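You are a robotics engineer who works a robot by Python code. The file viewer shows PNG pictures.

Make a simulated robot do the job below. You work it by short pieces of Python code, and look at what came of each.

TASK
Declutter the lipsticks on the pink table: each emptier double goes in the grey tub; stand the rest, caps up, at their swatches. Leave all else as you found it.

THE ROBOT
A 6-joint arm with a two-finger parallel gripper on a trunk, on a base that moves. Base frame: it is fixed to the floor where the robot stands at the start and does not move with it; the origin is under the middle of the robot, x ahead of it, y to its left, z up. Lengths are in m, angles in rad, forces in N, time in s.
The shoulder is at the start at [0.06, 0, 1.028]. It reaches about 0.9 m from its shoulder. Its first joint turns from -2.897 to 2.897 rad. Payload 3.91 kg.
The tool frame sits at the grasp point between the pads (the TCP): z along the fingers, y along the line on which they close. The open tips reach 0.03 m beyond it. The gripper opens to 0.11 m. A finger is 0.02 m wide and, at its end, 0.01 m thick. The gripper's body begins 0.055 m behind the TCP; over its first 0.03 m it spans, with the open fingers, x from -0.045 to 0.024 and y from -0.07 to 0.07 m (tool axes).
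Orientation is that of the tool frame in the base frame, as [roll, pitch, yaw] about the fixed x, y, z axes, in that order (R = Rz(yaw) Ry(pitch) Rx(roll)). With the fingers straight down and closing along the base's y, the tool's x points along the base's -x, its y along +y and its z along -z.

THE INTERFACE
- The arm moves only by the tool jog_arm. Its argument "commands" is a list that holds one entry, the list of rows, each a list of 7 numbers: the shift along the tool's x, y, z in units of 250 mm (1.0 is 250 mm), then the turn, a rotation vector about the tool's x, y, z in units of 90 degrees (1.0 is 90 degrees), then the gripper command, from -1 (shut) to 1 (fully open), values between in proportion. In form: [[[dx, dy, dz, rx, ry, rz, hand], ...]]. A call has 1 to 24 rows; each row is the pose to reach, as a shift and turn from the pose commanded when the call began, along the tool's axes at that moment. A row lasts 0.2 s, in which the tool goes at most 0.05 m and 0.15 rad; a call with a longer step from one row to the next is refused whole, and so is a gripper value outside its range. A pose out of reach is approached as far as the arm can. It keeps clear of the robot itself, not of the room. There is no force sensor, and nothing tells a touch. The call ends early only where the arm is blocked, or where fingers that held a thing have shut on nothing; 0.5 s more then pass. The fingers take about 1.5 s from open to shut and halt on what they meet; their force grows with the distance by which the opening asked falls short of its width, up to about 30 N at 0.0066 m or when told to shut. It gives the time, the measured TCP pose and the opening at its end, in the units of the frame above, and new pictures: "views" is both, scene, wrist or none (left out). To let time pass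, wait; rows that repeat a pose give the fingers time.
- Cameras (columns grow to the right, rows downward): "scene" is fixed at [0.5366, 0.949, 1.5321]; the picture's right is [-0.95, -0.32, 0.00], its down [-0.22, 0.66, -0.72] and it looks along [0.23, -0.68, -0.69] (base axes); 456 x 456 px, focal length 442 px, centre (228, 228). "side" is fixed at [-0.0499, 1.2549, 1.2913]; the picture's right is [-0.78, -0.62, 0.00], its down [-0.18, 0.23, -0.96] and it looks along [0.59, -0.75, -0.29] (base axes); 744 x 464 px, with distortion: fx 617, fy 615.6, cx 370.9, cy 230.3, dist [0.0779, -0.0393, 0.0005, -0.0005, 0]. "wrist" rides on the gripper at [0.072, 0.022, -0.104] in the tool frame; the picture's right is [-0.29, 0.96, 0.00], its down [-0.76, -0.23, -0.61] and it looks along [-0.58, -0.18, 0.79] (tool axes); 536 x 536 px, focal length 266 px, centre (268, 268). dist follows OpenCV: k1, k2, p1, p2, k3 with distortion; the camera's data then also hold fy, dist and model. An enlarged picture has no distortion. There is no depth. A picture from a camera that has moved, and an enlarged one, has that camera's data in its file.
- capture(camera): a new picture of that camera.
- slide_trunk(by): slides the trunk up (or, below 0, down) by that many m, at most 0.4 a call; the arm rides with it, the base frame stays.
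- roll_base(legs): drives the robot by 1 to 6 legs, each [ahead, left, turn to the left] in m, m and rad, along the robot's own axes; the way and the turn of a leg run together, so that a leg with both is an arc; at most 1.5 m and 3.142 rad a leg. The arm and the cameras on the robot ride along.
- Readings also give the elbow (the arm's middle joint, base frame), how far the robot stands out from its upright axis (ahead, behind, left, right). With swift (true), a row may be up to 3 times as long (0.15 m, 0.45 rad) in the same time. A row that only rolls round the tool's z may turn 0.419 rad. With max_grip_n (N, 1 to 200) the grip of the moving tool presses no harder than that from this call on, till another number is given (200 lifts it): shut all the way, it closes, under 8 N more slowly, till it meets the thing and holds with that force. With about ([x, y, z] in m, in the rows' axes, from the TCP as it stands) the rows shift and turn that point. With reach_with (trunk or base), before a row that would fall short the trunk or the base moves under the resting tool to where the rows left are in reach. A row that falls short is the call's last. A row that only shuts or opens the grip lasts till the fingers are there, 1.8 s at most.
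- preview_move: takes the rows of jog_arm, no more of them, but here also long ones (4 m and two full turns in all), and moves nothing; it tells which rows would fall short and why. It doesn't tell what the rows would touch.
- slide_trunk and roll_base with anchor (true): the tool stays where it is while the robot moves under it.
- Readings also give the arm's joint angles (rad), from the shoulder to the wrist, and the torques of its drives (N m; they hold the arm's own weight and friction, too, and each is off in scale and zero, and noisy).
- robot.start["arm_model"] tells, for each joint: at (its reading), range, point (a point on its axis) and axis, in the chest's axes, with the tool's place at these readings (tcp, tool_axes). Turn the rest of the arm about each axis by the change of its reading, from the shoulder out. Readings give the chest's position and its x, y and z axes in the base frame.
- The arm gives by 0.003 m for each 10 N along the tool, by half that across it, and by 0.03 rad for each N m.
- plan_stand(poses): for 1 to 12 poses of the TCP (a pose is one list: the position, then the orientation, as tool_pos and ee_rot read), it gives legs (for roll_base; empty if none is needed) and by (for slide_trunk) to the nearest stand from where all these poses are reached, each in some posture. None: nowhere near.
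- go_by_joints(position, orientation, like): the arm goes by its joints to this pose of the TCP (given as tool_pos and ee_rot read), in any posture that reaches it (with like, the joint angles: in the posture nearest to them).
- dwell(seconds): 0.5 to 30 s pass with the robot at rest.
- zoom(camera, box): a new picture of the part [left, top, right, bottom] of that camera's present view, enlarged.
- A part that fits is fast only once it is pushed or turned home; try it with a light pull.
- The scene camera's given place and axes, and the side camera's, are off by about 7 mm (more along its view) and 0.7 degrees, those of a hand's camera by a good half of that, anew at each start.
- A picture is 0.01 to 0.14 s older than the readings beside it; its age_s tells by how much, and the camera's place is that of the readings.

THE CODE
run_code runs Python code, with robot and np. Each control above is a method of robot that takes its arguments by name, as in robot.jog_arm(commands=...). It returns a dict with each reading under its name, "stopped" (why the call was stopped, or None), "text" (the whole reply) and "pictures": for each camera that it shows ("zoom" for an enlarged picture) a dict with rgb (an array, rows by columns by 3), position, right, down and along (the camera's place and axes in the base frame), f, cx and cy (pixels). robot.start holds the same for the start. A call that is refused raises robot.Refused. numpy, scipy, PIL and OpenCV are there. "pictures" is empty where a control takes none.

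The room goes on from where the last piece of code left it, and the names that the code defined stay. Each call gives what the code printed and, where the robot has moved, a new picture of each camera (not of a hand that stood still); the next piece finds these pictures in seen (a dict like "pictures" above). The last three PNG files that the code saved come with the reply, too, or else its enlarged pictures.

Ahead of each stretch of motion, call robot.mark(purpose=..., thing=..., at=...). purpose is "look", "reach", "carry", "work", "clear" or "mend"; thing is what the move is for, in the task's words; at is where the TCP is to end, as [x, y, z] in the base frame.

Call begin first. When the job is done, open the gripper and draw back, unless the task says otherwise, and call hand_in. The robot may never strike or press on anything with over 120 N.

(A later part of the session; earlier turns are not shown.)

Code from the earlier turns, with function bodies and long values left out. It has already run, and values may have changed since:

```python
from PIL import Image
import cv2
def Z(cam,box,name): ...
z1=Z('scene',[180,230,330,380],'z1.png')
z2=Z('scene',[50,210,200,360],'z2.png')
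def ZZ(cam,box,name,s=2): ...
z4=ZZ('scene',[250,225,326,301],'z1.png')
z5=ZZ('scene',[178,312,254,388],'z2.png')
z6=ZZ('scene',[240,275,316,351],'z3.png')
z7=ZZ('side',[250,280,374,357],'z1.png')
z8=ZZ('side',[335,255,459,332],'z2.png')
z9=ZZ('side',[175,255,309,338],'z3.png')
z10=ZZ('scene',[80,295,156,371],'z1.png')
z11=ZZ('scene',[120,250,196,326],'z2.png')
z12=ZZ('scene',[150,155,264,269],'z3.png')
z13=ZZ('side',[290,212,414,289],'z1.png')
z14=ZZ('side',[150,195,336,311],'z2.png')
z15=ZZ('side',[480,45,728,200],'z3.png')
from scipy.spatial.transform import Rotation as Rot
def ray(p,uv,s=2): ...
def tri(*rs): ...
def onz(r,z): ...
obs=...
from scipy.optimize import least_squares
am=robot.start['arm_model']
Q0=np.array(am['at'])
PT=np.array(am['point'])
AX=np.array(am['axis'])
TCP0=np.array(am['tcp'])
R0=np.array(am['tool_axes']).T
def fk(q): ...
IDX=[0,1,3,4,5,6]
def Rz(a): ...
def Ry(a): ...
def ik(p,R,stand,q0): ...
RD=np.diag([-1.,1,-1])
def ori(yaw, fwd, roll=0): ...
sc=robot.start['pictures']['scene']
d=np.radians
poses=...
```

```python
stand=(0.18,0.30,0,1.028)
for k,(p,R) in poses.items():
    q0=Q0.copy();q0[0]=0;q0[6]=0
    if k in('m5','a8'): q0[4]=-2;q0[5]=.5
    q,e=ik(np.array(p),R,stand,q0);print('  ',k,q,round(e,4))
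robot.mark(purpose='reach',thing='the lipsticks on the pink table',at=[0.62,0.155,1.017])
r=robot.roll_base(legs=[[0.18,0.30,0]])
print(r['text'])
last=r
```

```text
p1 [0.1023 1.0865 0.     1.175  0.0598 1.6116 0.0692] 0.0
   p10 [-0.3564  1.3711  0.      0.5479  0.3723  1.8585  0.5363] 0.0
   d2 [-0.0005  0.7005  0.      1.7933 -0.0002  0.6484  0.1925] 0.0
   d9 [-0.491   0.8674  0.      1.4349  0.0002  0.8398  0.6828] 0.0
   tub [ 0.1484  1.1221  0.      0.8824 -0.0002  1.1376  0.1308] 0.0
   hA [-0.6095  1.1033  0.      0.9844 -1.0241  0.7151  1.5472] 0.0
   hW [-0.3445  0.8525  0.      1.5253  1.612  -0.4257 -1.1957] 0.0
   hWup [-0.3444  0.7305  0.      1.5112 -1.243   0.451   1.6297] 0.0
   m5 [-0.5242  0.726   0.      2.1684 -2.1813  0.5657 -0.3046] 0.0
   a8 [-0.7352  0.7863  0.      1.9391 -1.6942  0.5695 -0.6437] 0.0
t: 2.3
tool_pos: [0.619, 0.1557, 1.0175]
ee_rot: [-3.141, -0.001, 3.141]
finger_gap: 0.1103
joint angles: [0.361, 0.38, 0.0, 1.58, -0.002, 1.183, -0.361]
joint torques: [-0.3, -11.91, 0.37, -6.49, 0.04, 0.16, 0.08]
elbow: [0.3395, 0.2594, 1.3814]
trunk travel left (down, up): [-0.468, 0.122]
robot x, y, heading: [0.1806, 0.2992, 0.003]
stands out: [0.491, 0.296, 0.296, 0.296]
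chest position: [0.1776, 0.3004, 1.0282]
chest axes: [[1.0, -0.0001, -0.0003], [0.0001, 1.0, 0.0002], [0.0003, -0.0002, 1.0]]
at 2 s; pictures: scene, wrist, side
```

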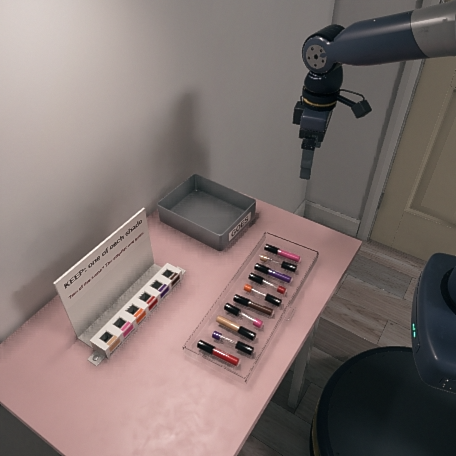

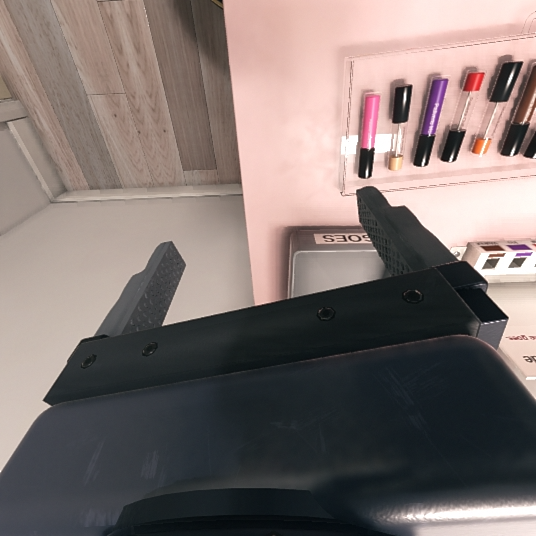

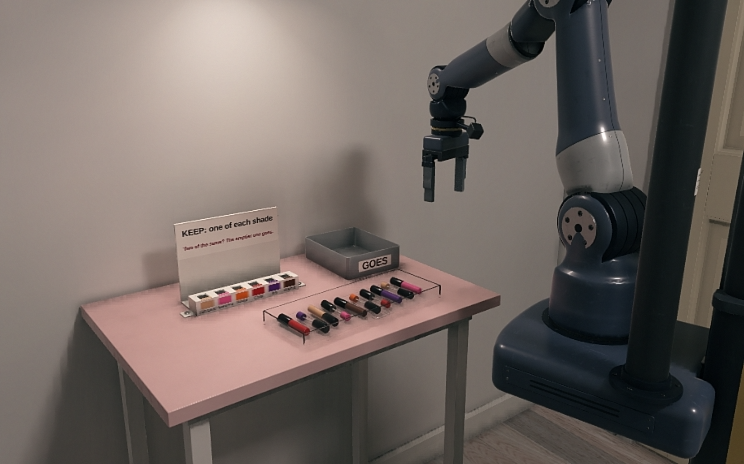

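```python
S1=last
w1a=ZZ('wrist',[325,40,505,220],'z1.png')
w1b=ZZ('wrist',[446,215,536,305],'z2.png')
w1c=ZZ('wrist',[305,170,405,270],'z3.png')
print({k:v for k,v in w1a.items() if k!='rgb'})
```

```text
z1.png {'f': 792.8, 'cx': -169.7, 'cy': 678.9} (536, 536, 3)
z2.png {'f': 1585.5, 'cx': -1060.1, 'cy': 315.6} (536, 536, 3)
z3.png {'f': 1427.0, 'cx': -198.3, 'cy': 525.3} (536, 536, 3)
{'position': array([0.5474, 0.1762, 1.1216]), 'right': array([ 0.2898,  0.9571, -0.0007]), 'down': array([ 0.7606, -0.2299,  0.6071]), 'along': array([ 0.581 , -0.1765, -0.7945]), 'f': 792.8, 'cx': -169.7, 'cy': 678.9, 'age_s': 0.087}
at 2 s; pictures: z1.png, z2.png, z3.png
```

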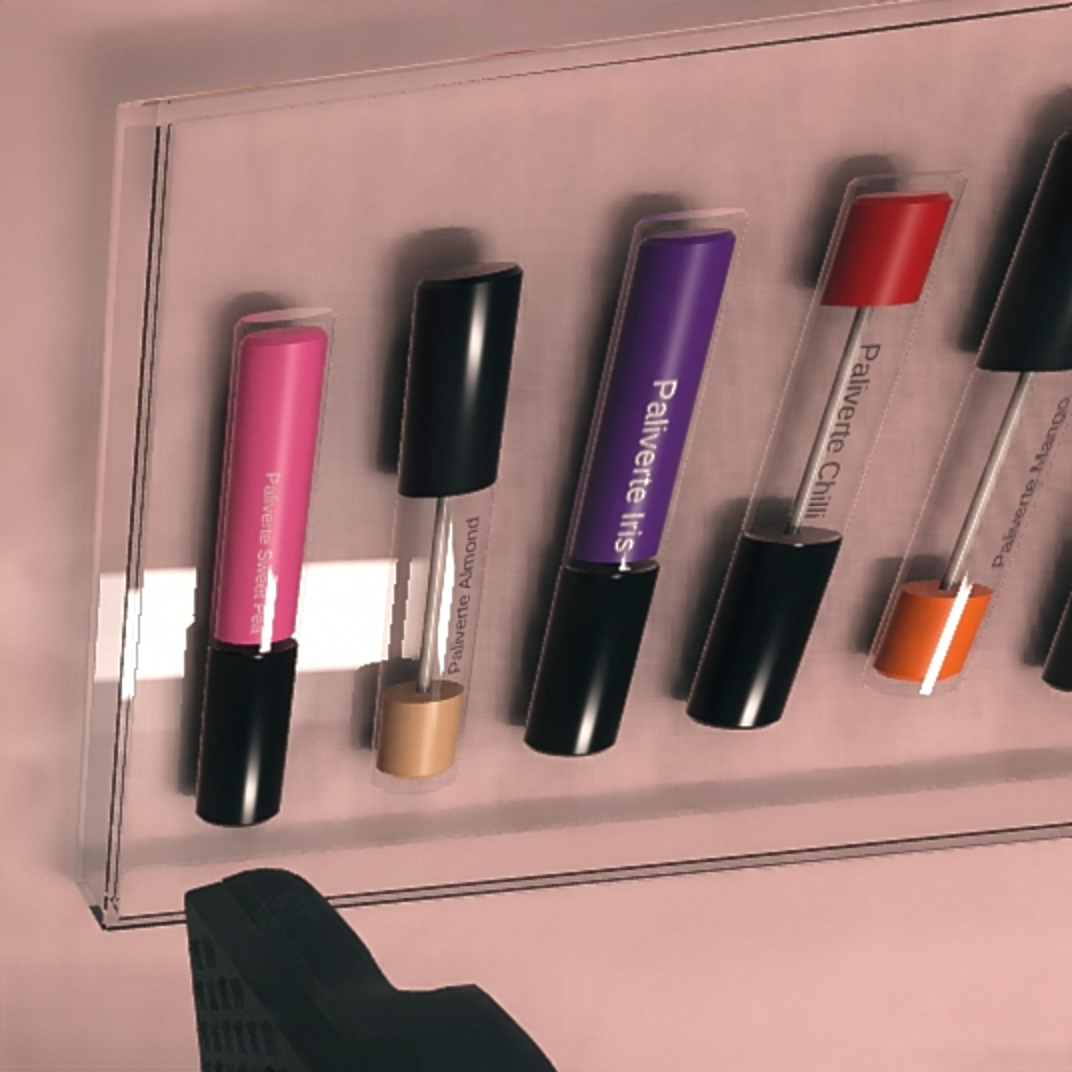

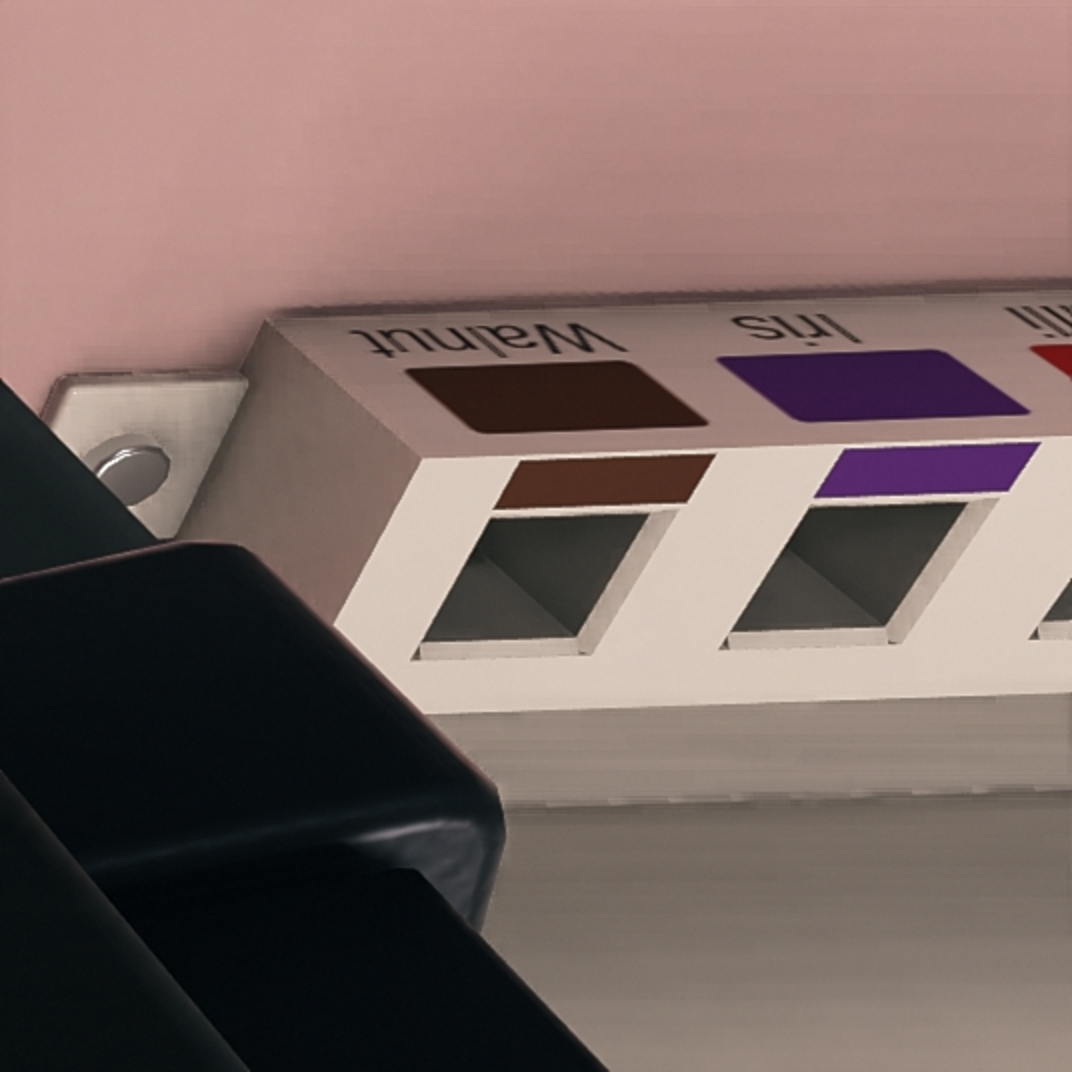

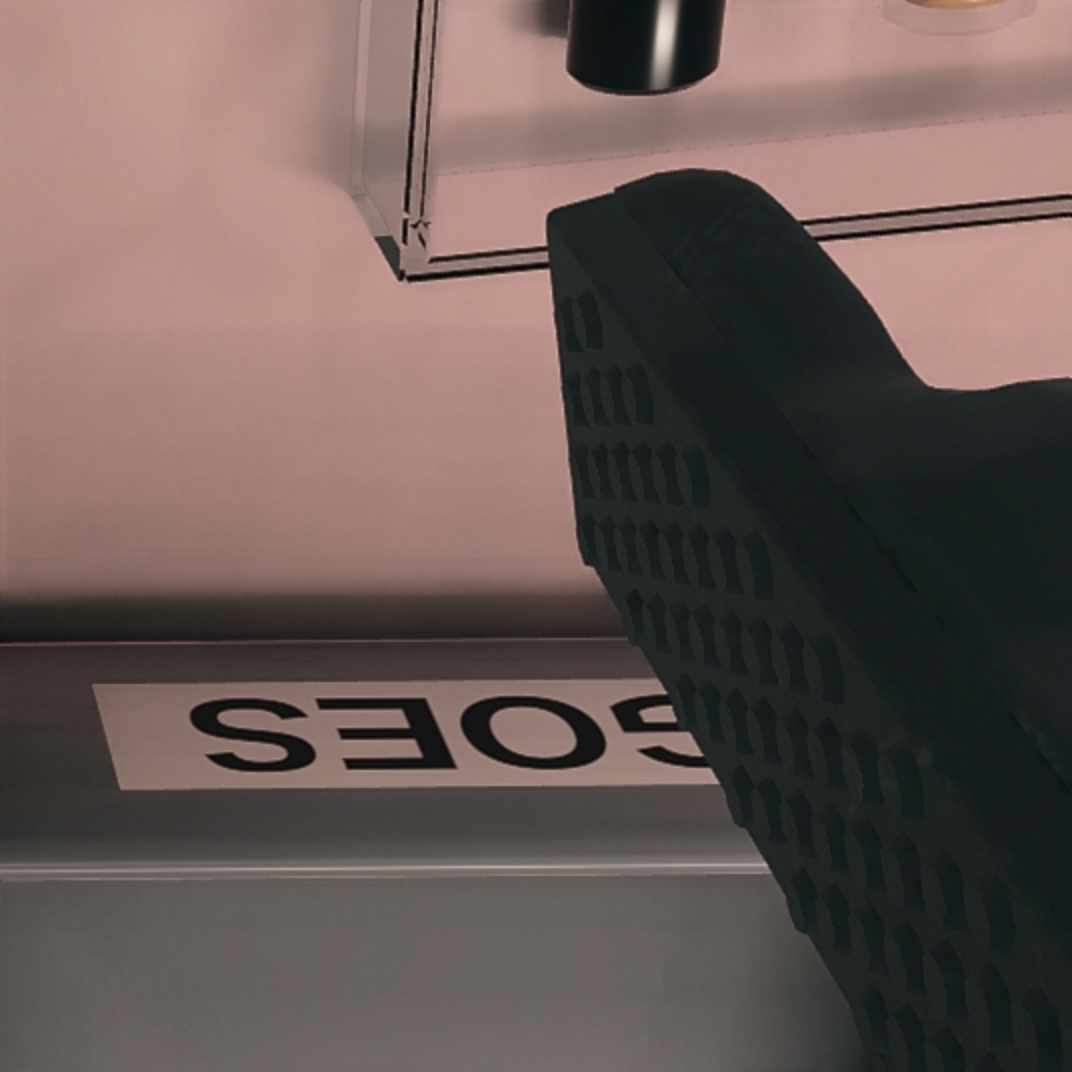

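```python
g1a=ZZ('scene',[272,110,348,186],'z1.png')
g1b=ZZ('side',[385,130,509,207],'z2.png')
g1c=ZZ('wrist',[110,225,200,315],'z3.png')
```

```text
z1.png {'f': 2649.1, 'cx': -264.0, 'cy': 708.0} (456, 456, 3)
z2.png {'f': 3698.4, 'cx': -82.8, 'cy': 601.2} (462, 744, 3)
z3.png {'f': 1585.5, 'cx': 941.0, 'cy': 256.1} (536, 536, 3)
at 2 s; pictures: z1.png, z2.png, z3.png
```

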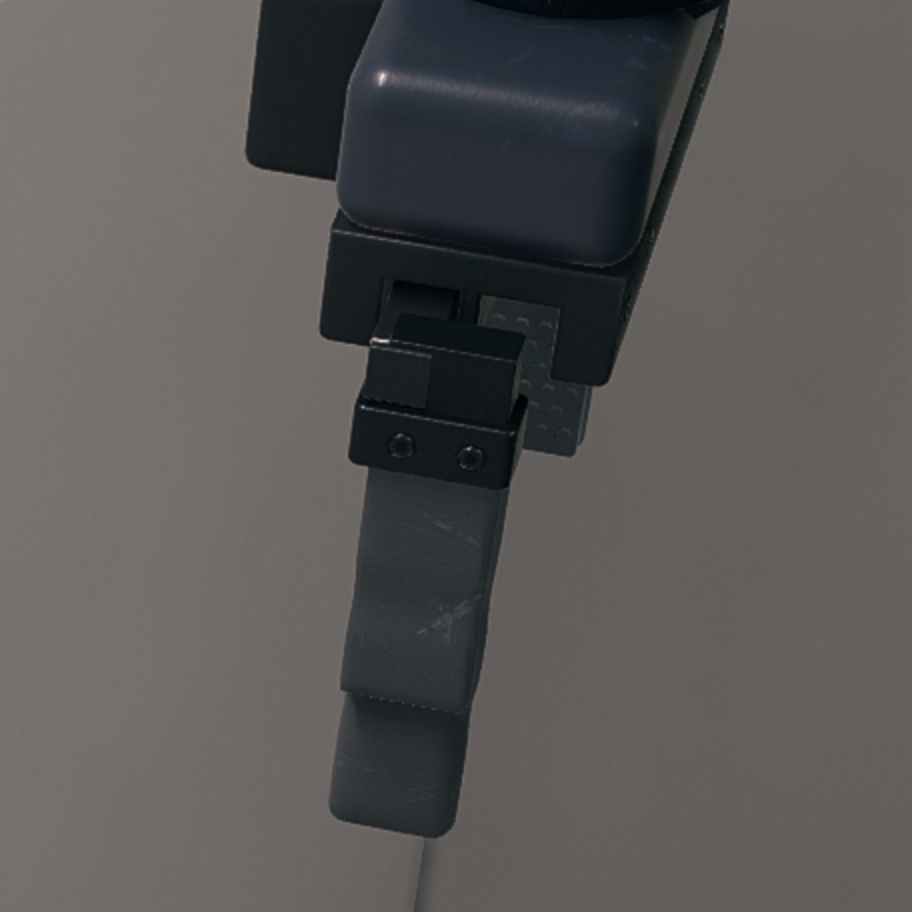

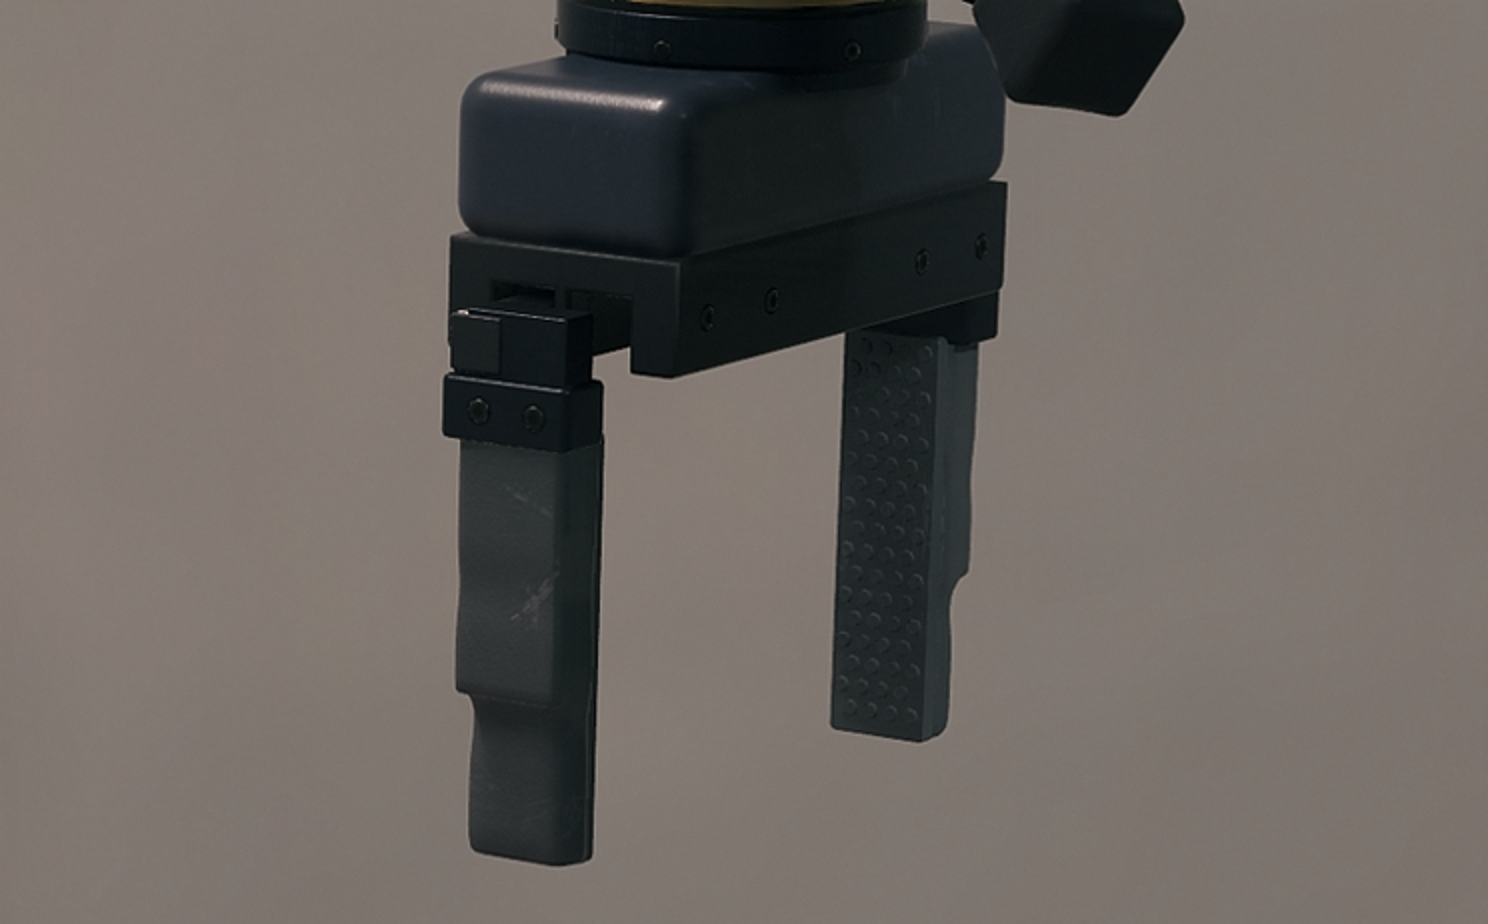

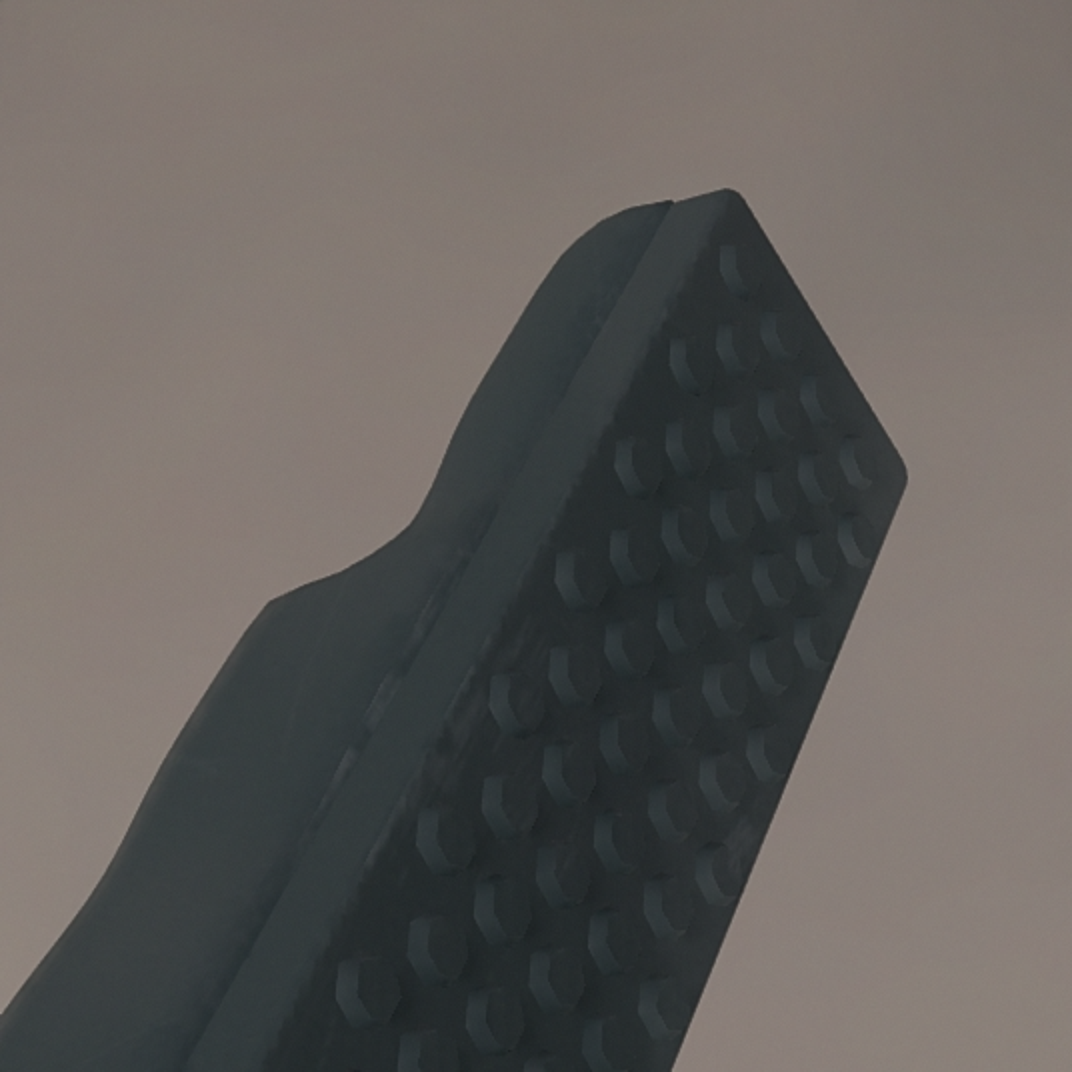

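```python
s1a=ZZ('wrist',[75,310,165,400],'z1.png')
s1b=ZZ('wrist',[310,250,430,370],'z2.png')
def toolpose(r): return np.array(r['tool_pos']),Rot.from_euler('xyz',r['ee_rot']).as_matrix()
def camR(p):
    M=np.array([p['right'],p['down'],p['along']]).T
    U,_,V=np.linalg.svd(M);return U@V
for rr,pp in [(robot.start,robot.start['pictures']['wrist']),(S1,w1a)]:
    P,R=toolpose(rr);print(R.T@(pp['position']-P));print(R.T@camR(pp))
print({k:v for k,v in robot.start['pictures']['wrist'].items() if k!='rgb'})
for n,p in(('z1.png',s1a),('z2.png',s1b)):
    Image.fromarray(np.clip(p['rgb'].astype(float)*3,0,255).astype('uint8')).resize((1072,1072),Image.BICUBIC).save(n)
```

```text
z1.png {'f': 1585.5, 'cx': 1149.4, 'cy': -250.1} (536, 536, 3)
z2.png {'f': 1189.2, 'cx': -187.6, 'cy': 80.4} (536, 536, 3)
[ 0.0729  0.0211 -0.1039]
[[-0.2891 -0.7616 -0.5799]
 [ 0.9573 -0.23   -0.1752]
 [ 0.     -0.6058  0.7956]]
[ 0.0717  0.0204 -0.104 ]
[[-0.2892 -0.7601 -0.5819]
 [ 0.9573 -0.2298 -0.1757]
 [-0.0002 -0.6078  0.7941]]
{'position': array([ 0.3676, -0.1234,  1.1207]), 'right': array([ 0.2896,  0.9571, -0.0003]), 'down': array([ 0.7609, -0.2301,  0.6067]), 'along': array([ 0.5806, -0.176 , -0.7949]), 'f': 266.2, 'cx': 268.0, 'cy': 268.0, 'age_s': 0.096}
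at 2 s; pictures: z1.png, z2.png
```

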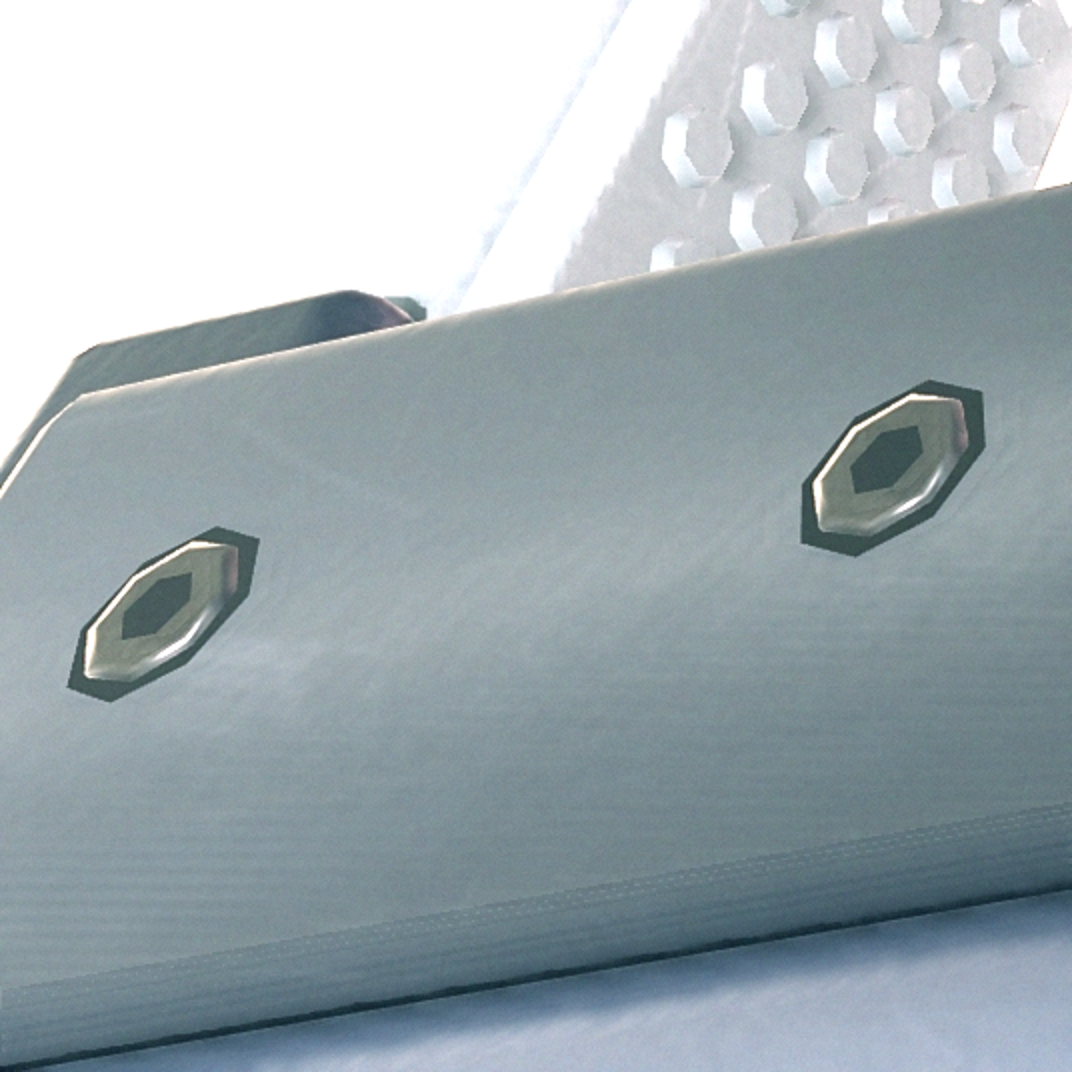

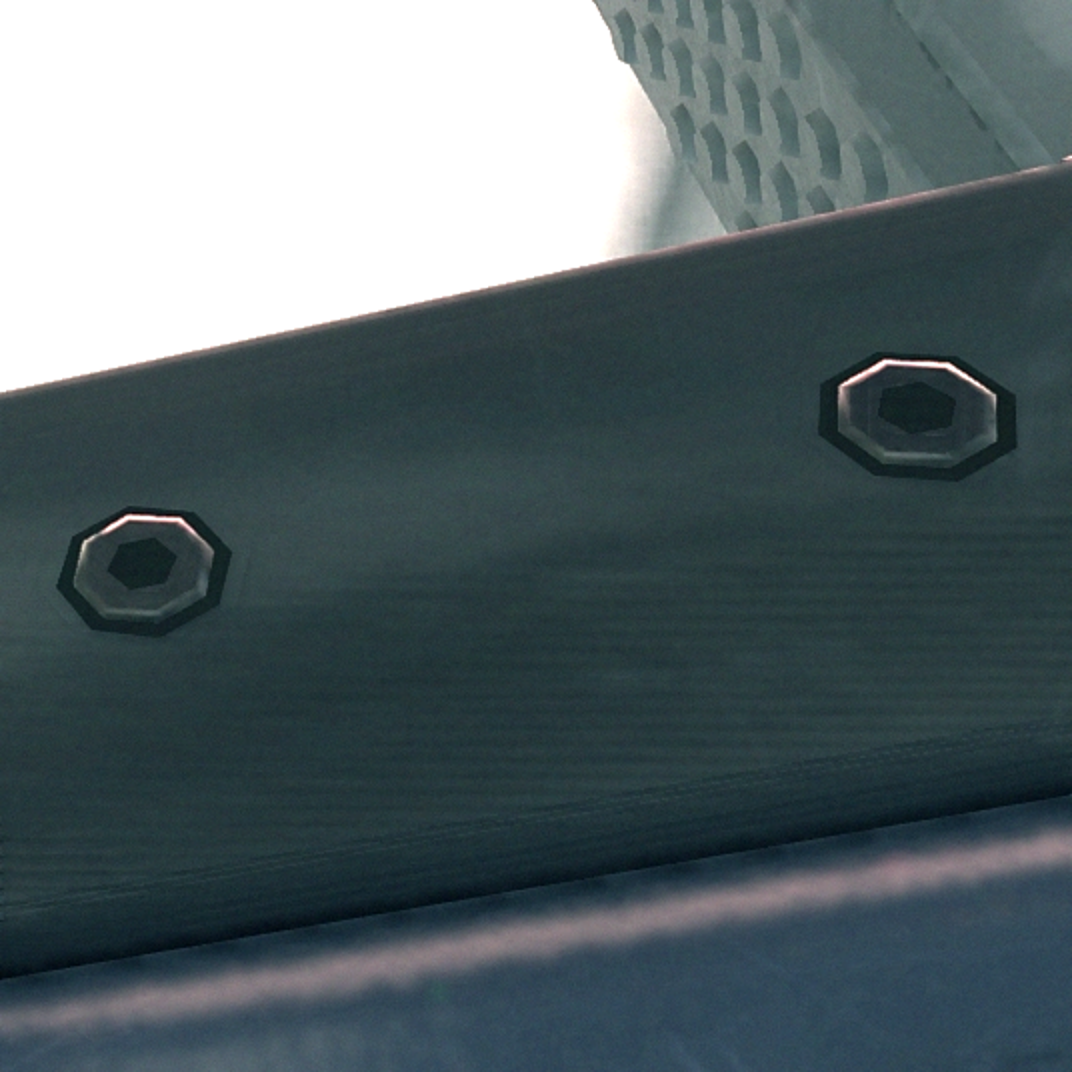

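```python
Rm0=RD.T@camR(robot.start['pictures']['wrist']); Pm0=np.array([0.0722,0.0215,-0.1038])
CAM0={'scene':(np.array(z4['position']),camR(z4)),'side':(np.array(z7['position']),camR(z7))}
ST={}   # station -> (P,R,gap)
def station(name,r,w=None):
    P,R=toolpose(r)
    if w is not None:
        R2=camR(w)@Rm0.T;P2=np.array(w['position'])-R2@Pm0
        P=(P+P2)/2;R=Rot.from_matrix([R,R2]).mean(weights=[1,2]).as_matrix()
    ST[name]=(P,R,r['finger_gap']);return ST[name]
station('S0',robot.start,robot.start['pictures']['wrist']);station('S1',S1,w1a)
OB=[]  # (cam, station, pointname, normalized xy, sigma)
def camof(p):
    for k,(o,_) in CAM0.items():
        if np.linalg.norm(o-p['position'])<1e-3: return k
    return 'wrist'
def add(p,st,name,uv,sig=1.5,s=2):
    OB.append((camof(p),st,name,np.array([(uv[0]/s-p['cx'])/p['f'],(uv[1]/s-p['cy'])/p['f']]),sig/s/p['f']))
for k,v in obs.items():
    if k.startswith('tub') or k=='signL': continue
    for p,uv in v: add(p,'S0',k,uv,5 if k.startswith('tray') else 1.5)
add(z11,'S0','rackFRb',(752,358),3);add(z9,'S0','rackFRb',(1367,386),3);add(w1b,'S1','rackFRb',(270,318),3);add(w1b,'S1','rackFR',(420,458))
for n,a,b in [('wBL',(588,347),(689,502)),('wFL',(620,365),(717,454)),('wFR',(698,283),(519,462)),('wBR',(666,266),(494,510)),
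              ('iBL',(453,487),(1008,491)),('iFL',(485,506),(1041,442)),('iFR',(567,420),(843,449)),('iBR',(535,403),(813,498))]:
    add(z11,'S0',n,a);add(w1b,'S1',n,b)
add(z9,'S0','wFR',(1311,245),2);add(z9,'S0','wBR',(1293,235),2);add(z9,'S0','iFR',(1143,288),2);add(z9,'S0','iBR',(1126,277),2)
add(w1c,'S1','labTR',(121,790));add(w1c,'S1','labBR',(92,685));add(w1c,'S1','trayBR',(402,281),4);add(w1a,'S1','trayFR',(160,98),4)
add(g1c,'S1','T:pad-+',(733,181),4);add(g1c,'S1','T:pad--',(911,472),4);add(w1c,'S1','T:pad++',(546,213),4);add(w1c,'S1','T:pad+-',(581,562),4)
add(g1b,'S1','T:pad--',(830,729),2);add(g1b,'S1','T:pad-+',(921,742),2);add(g1b,'S1','T:pad++',(592,860),2);add(g1a,'S1','T:pad-+',(574,458),2)
add(z15,'S0','T:pad--',(636,795),2)
for n,p,a,b in [('T:s0',s1a,(157,606),(982,246)),('T:s1',s1a,(886,459),(922,261)),('T:s2',s1b,(141,563),(772,300)),('T:s3',s1b,(917,407),(709,317))]:
    add(p,'S1',n,a,3);add(g1b,'S1',n,b,2)
add(g1a,'S1','T:f-',(400,446),2);add(g1a,'S1','T:f+',(470,457),2);add(g1b,'S1','T:f-',(478,410),2);add(g1b,'S1','T:f+',(533,418),2)
TP0=np.array([0.01,0.0004,0.03, 0.0235,-0.062,0.046,0.022, 0.0055,0.016,-0.045]);TPS=np.array([.0003,.0004,.0004,.001,.01,.01,.01,.002,.005,.01])
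def tpoint(n,tp,gap):
    sg={'+':1,'-':-1}
    if n[2:5]=='pad': return np.array([sg[n[6]]*tp[0],sg[n[5]]*(gap/2+tp[1]),tp[2]])
    if n[2]=='s': return np.array([tp[3],[-tp[5],-tp[6],tp[6],tp[5]][int(n[3])],tp[4]])
    if n[2]=='f': return np.array([sg[n[3]]*tp[7],gap/2+tp[8],tp[9]])
rv=lambda v:Rot.from_rotvec(v).as_matrix()
WP={};CAL={}
def BA(verbose=True):
    names=sorted({o[2] for o in OB if not o[2].startswith('T:')});sts=list(ST)
    def unpack(x):
        C={k:(CAM0[k][0]+x[6*i:6*i+3],CAM0[k][1]@rv(x[6*i+3:6*i+6])) for i,k in enumerate(['scene','side'])}
        M=(Pm0+x[12:15],Rm0@rv(x[15:18]));tp=TP0+x[18:28];o=28
        S={k:(ST[k][0]+x[o+6*i:o+6*i+3],ST[k][1]@rv(x[o+6*i+3:o+6*i+6]),ST[k][2]) for i,k in enumerate(sts)};o+=6*len(sts)
        W={k:x[o+3*i:o+3*i+3] for i,k in enumerate(names)}
        return C,M,tp,S,W
    def cp(C,M,S,cam,st):
        return C[cam] if cam!='wrist' else (S[st][0]+S[st][1]@M[0],S[st][1]@M[1])
    x0=np.zeros(28+6*len(sts)+3*len(names));C,M,tp,S,W=unpack(x0)
    for i,n in enumerate(names):
        rs=[]
        for o in OB:
            if o[2]==n:
                P,R=cp(C,M,S,o[0],o[1]);dd=R@np.r_[o[3],1];rs.append((P,dd/np.linalg.norm(dd)))
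        x0[28+6*len(sts)+3*i:][:3]=tri(*rs)[0] if len(rs)>1 else onz(rs[0],0.83)
    ps=np.r_[[.007]*3,[.012]*3,[.007]*3,[.012]*3,[.004]*3,[.007]*3,TPS,np.tile([.0005]*3+[.0008]*3,len(sts))]
    top=[n for n in names if n in('rackBL','rackFL','rackFR','rackBR') or (len(n)==3 and n[1:] in('BL','FL','FR','BR'))]
    def res(x):
        C,M,tp,S,W=unpack(x);out=[]
        for cam,st,n,xy,sg in OB:
            P,R=cp(C,M,S,cam,st)
            X=S[st][0]+S[st][1]@tpoint(n,tp,S[st][2]) if n.startswith('T:') else W[n]
            c=R.T@(X-P);out.append((c[:2]/c[2]-xy)/sg)
        zs=np.array([W[n][2] for n in top])
        return np.r_[np.ravel(out),x[:len(ps)]/ps,(zs-zs.mean())/0.0002]
    s=least_squares(res,x0,x_scale=0.001,loss='soft_l1',f_scale=2)
    C,M,tp,S,W=unpack(s.x);CAL.update(C=C,M=M,tp=tp,S=S);WP.update(W)
    e=s.fun[:2*len(OB)].reshape(-1,2)
    cov=np.linalg.inv(s.jac.T@s.jac);sd=np.sqrt(np.diag(cov))
    if verbose:
        print('rms',np.sqrt((e**2).mean()));print('scene',s.x[:6],'\nside',s.x[6:12],'\nmount',s.x[12:18],sd[12:18],'\ntp',tp)
        for i,k in enumerate(sts): print(k,s.x[28+6*i:34+6*i])
        for o,ee in zip(OB,e):
            if np.abs(ee).max()>2: print('big',o[:3],ee)
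        for i,n in enumerate(names): print(n,W[n],sd[28+6*len(sts)+3*i:][:3])
BA()
```

```text
rms 0.443270108768666
scene [-0.0017 -0.0092 -0.0037  0.0035 -0.0032 -0.0024] 
side [-0.0042  0.0076  0.0046  0.0002  0.0015  0.0004] 
mount [ 0.0029  0.0038 -0.0064  0.      0.0038 -0.0016] [0.0006 0.0003 0.0007 0.0033 0.0017 0.0011] 
tp [ 0.0099  0.0006  0.0301  0.0235 -0.0641  0.0458  0.0251  0.0055  0.0161 -0.0485]
S0 [ 0.0002  0.      0.0002  0.     -0.     -0.    ]
S1 [-0.0002 -0.     -0.0002  0.0001  0.      0.0002]
big ('wrist', 'S1', 'T:pad+-') [-0.3568 -2.9263]
iBL [0.8452 0.464  0.8303] [0.0013 0.0013 0.0013]
iBR [0.8399 0.4429 0.8302] [0.0013 0.0012 0.0013]
iFL [0.8386 0.4657 0.8302] [0.0013 0.0013 0.0013]
iFR [0.8334 0.4446 0.8301] [0.0013 0.0012 0.0012]
labBL [0.7597 0.2743 0.8157] [0.0012 0.0011 0.0013]
labBR [0.7346 0.1877 0.8159] [0.001  0.0007 0.0011]
labTL [0.7598 0.2742 0.84  ] [0.0011 0.0011 0.0012]
labTR [0.7347 0.1878 0.8403] [0.0009 0.0007 0.0011]
rackBL [0.9126 0.6069 0.8302] [0.0016 0.0018 0.0013]
rackBR [0.8579 0.3898 0.8302] [0.0013 0.0012 0.0013]
rackFL [0.8757 0.6163 0.8302] [0.0015 0.0018 0.0013]
rackFLb [0.8762 0.6161 0.8003] [0.0016 0.0018 0.0014]
rackFR [0.8214 0.3991 0.8299] [0.0012 0.0011 0.0012]
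rackFRb [0.8212 0.3999 0.7998] [0.0013 0.0011 0.0013]
trayBL [0.7496 0.5625 0.8278] [0.0015 0.0018 0.0016]
trayBR [0.6869 0.2295 0.8278] [0.001  0.0008 0.0012]
trayFL [0.6232 0.5864 0.8278] [0.0014 0.0018 0.0015]
trayFR [0.56   0.2534 0.8284] [0.0009 0.0008 0.0012]
wBL [0.8364 0.4293 0.8303] [0.0013 0.0012 0.0013]
wBR [0.8312 0.4082 0.8302] [0.0012 0.0011 0.0012]
wFL [0.8299 0.4309 0.8302] [0.0012 0.0012 0.0012]
wFR [0.8247 0.4097 0.8302] [0.0012 0.0011 0.0012]
at 2 s; pictures: none, as the robot has not moved
```

```python
from scipy.ndimage import map_coordinates, gaussian_filter
from scipy.spatial import ConvexHull
def fix(p,st=None):
    c=camof(p);q=dict(p)
    if c=='wrist':
        P,R=(CAL['S'].get(st) or ST[st])[:2] if isinstance(st,str) else st[:2]
        o,Rc=P+R@CAL['M'][0],R@CAL['M'][1]
    else: o,Rc=CAL['C'][c]
    q.update(position=o,right=Rc[:,0],down=Rc[:,1],along=Rc[:,2]);return q
def proj(p,X):
    c=(np.atleast_2d(X)-p['position'])@np.array([p['right'],p['down'],p['along']]).T
    return c[:,:2]/c[:,2:]*p['f']+[p['cx'],p['cy']]
def circ(c,a,r,n=72):
    u=np.cross(a,[0.1,1,0.05]);u/=np.linalg.norm(u);v=np.cross(a,u);t=np.linspace(0,2*np.pi,n,endpoint=False)
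    return c+r*(np.outer(np.cos(t),u)+np.outer(np.sin(t),v))
def caphull(p,c,a,r,L):
    X=np.vstack([circ(c-a*L/2,a,r),circ(c+a*(L/2-0.001),a,r),circ(c+a*L/2,a,r-0.001)])
    uv=proj(p,X);h=ConvexHull(uv);return uv[h.vertices],h.equations
def edges(p,c,a,r,L,w,n=90):
    poly,eq=caphull(p,c,a,r,L);pl=np.vstack([poly,poly[:1]]);s=np.r_[0,np.cumsum(np.linalg.norm(np.diff(pl,axis=0),axis=1))]
    t=np.linspace(0,s[-1],n,endpoint=False);pts=np.c_[np.interp(t,s,pl[:,0]),np.interp(t,s,pl[:,1])]
    if 'R' not in p: p['R']=gaussian_filter(p['rgb'][...,0].astype(float),0.6)
    H,W=p['R'].shape;out=[];wp=max(3,w*p['f']/((c-p['position'])@p['along']));k=np.arange(-wp-3,wp+3,0.25)
    for q in pts:
        nn=eq[np.argmax(eq[:,:2]@q+eq[:,2]),:2];xy=q+np.outer(k,nn)
        if xy.min()<1 or xy[:,0].max()>W-1 or xy[:,1].max()>H-1: continue
        v=map_coordinates(p['R'],[xy[:,1]-.5,xy[:,0]-.5],order=1);g=np.gradient(v);g[:10]=0;g[-10:]=0;i=np.argmax(g)
        if 10<=i<len(k)-10 and v[i-10]<45 and v[i+10]>v[i-10]+55: out.append(xy[i])
    return np.array(out).reshape(-1,2)
def fitcap(views,model,x0,ws=(0.003,0.0015,0.0008),prior=None):
    x=np.array(x0,float)
    for w in ws:
        E=[edges(p,*model(x),w) for p in views]
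        def res(x):
            o=[];m=model(x)
            for p,e in zip(views,E):
                if len(e)==0: continue
                eq=caphull(p,*m)[1];o.append((e@eq[:,:2].T+eq[:,2]).max(1)*((m[0]-p['position'])@p['along'])/p['f']/0.0002)
            if prior is not None: o.append((x-np.array(x0))/np.array(prior))
            return np.concatenate(o)
        s=least_squares(res,x,loss='cauchy',f_scale=1.5 if w<0.002 else 5,x_scale='jac',diff_step=None);x=s.x
    return x,[len(e) for e in E],float(np.median(np.abs(s.fun))*0.2)
def draw(p,models,name,s=2,pts=None,gain=1):
    im=cv2.resize(np.clip(p['rgb'].astype(float)*gain,0,255).astype('uint8'),None,fx=s,fy=s,interpolation=cv2.INTER_CUBIC)
    for m in models:
        poly=caphull(p,*m)[0];cv2.polylines(im,[np.round((poly*s-.5)*16).astype(np.int32)],True,(0,255,0),1,cv2.LINE_AA,4)
    for X in (pts or []):
        cv2.polylines(im,[np.round((proj(p,X)*s-.5)*16).astype(np.int32)],True,(0,255,255),1,cv2.LINE_AA,4)
    Image.fromarray(im).save(name)
ini={1:((279,58),(366,89)),2:((331,111),(243,82)),3:((250,117),(338,151)),4:((233,148),(321,186)),5:((284,213),(195,173)),6:((187,214),(283,253)),7:((159,242),(248,289)),8:((205,314),(112,268)),9:((196,359),(98,316)),10:((80,355),(181,404))}
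NAME={1:'full Sweet Pea',2:'emptier Almond',3:'full Iris',4:'emptier Chilli',5:'Mango',6:'Walnut',7:'emptier Sweet Pea',8:'full Almond',9:'emptier Iris',10:'full Chilli'}
hd=lambda y:np.array([np.cos(y),np.sin(y),0])
lying=lambda x:(x[:3],hd(x[3]),x[4],x[5])
views=[fix(p) for p in(z1,z4,z5,z6,z7,z8)]+[fix(w1a,'S1')]
LS={}
for k,(a,b) in ini.items():
    c=onz(ray(views[0],a,1),0.812);e=onz(ray(views[0],b,1),0.812);y=np.arctan2(*(c-e)[1::-1])
    x,n,m=fitcap(views,lying,np.r_[c,y,0.009,0.032]);LS[k]=x
    print(k,x,np.degrees([x[3],y]),n,round(m,3))
draw(views[0],[lying(x) for x in LS.values()],'z1.png');draw(views[-1],[lying(x) for x in LS.values()],'z2.png');draw(views[4],[lying(x) for x in LS.values()],'z3.png')
```

```text
1 [ 0.6629  0.2629  0.8121 -0.1681  0.0078  0.0304] [-9.6322 -8.2135] [57, 51, 0, 0, 0, 47, 53] 0.092
2 [0.6146 0.3014 0.8093 3.0325 0.0094 0.03  ] [173.7487 174.2098] [62, 59, 0, 0, 0, 38, 52] 0.158
3 [ 0.6678  0.3256  0.812  -0.1849  0.0079  0.0302] [-10.5914  -8.9406] [50, 48, 0, 0, 20, 44, 48] 0.081
4 [ 0.6719  0.3558  0.8119 -0.2194  0.0079  0.0297] [-12.5707 -11.0384] [52, 34, 0, 25, 43, 47, 52] 0.085
5 [0.6227 0.3987 0.8119 2.9303 0.0077 0.0333] [167.8946 168.6801] [47, 43, 0, 46, 9, 33, 10] 0.074
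6 [ 0.6842  0.4208  0.8101 -0.1437  0.01    0.0289] [-8.2335 -8.1323] [60, 0, 0, 23, 35, 25, 5] 0.1
7 [ 0.6939  0.4471  0.8121 -0.2567  0.0079  0.0316] [-14.7097 -13.9777] [46, 0, 0, 0, 45, 3, 0] 0.064
8 [0.6511 0.4898 0.8106 2.9275 0.0088 0.0331] [167.736  168.5131] [42, 0, 35, 29, 31, 16, 0] 0.107
9 [0.6473 0.5208 0.8082 2.9986 0.0099 0.0289] [171.8045 172.1684] [55, 0, 46, 28, 21, 0, 0] 0.113
10 [ 0.7142  0.5414  0.8119 -0.166   0.0078  0.0299] [-9.5138 -9.4743] [55, 0, 54, 0, 36, 0, 0] 0.101
at 2 s; pictures: z1.png, z2.png, z3.png
```

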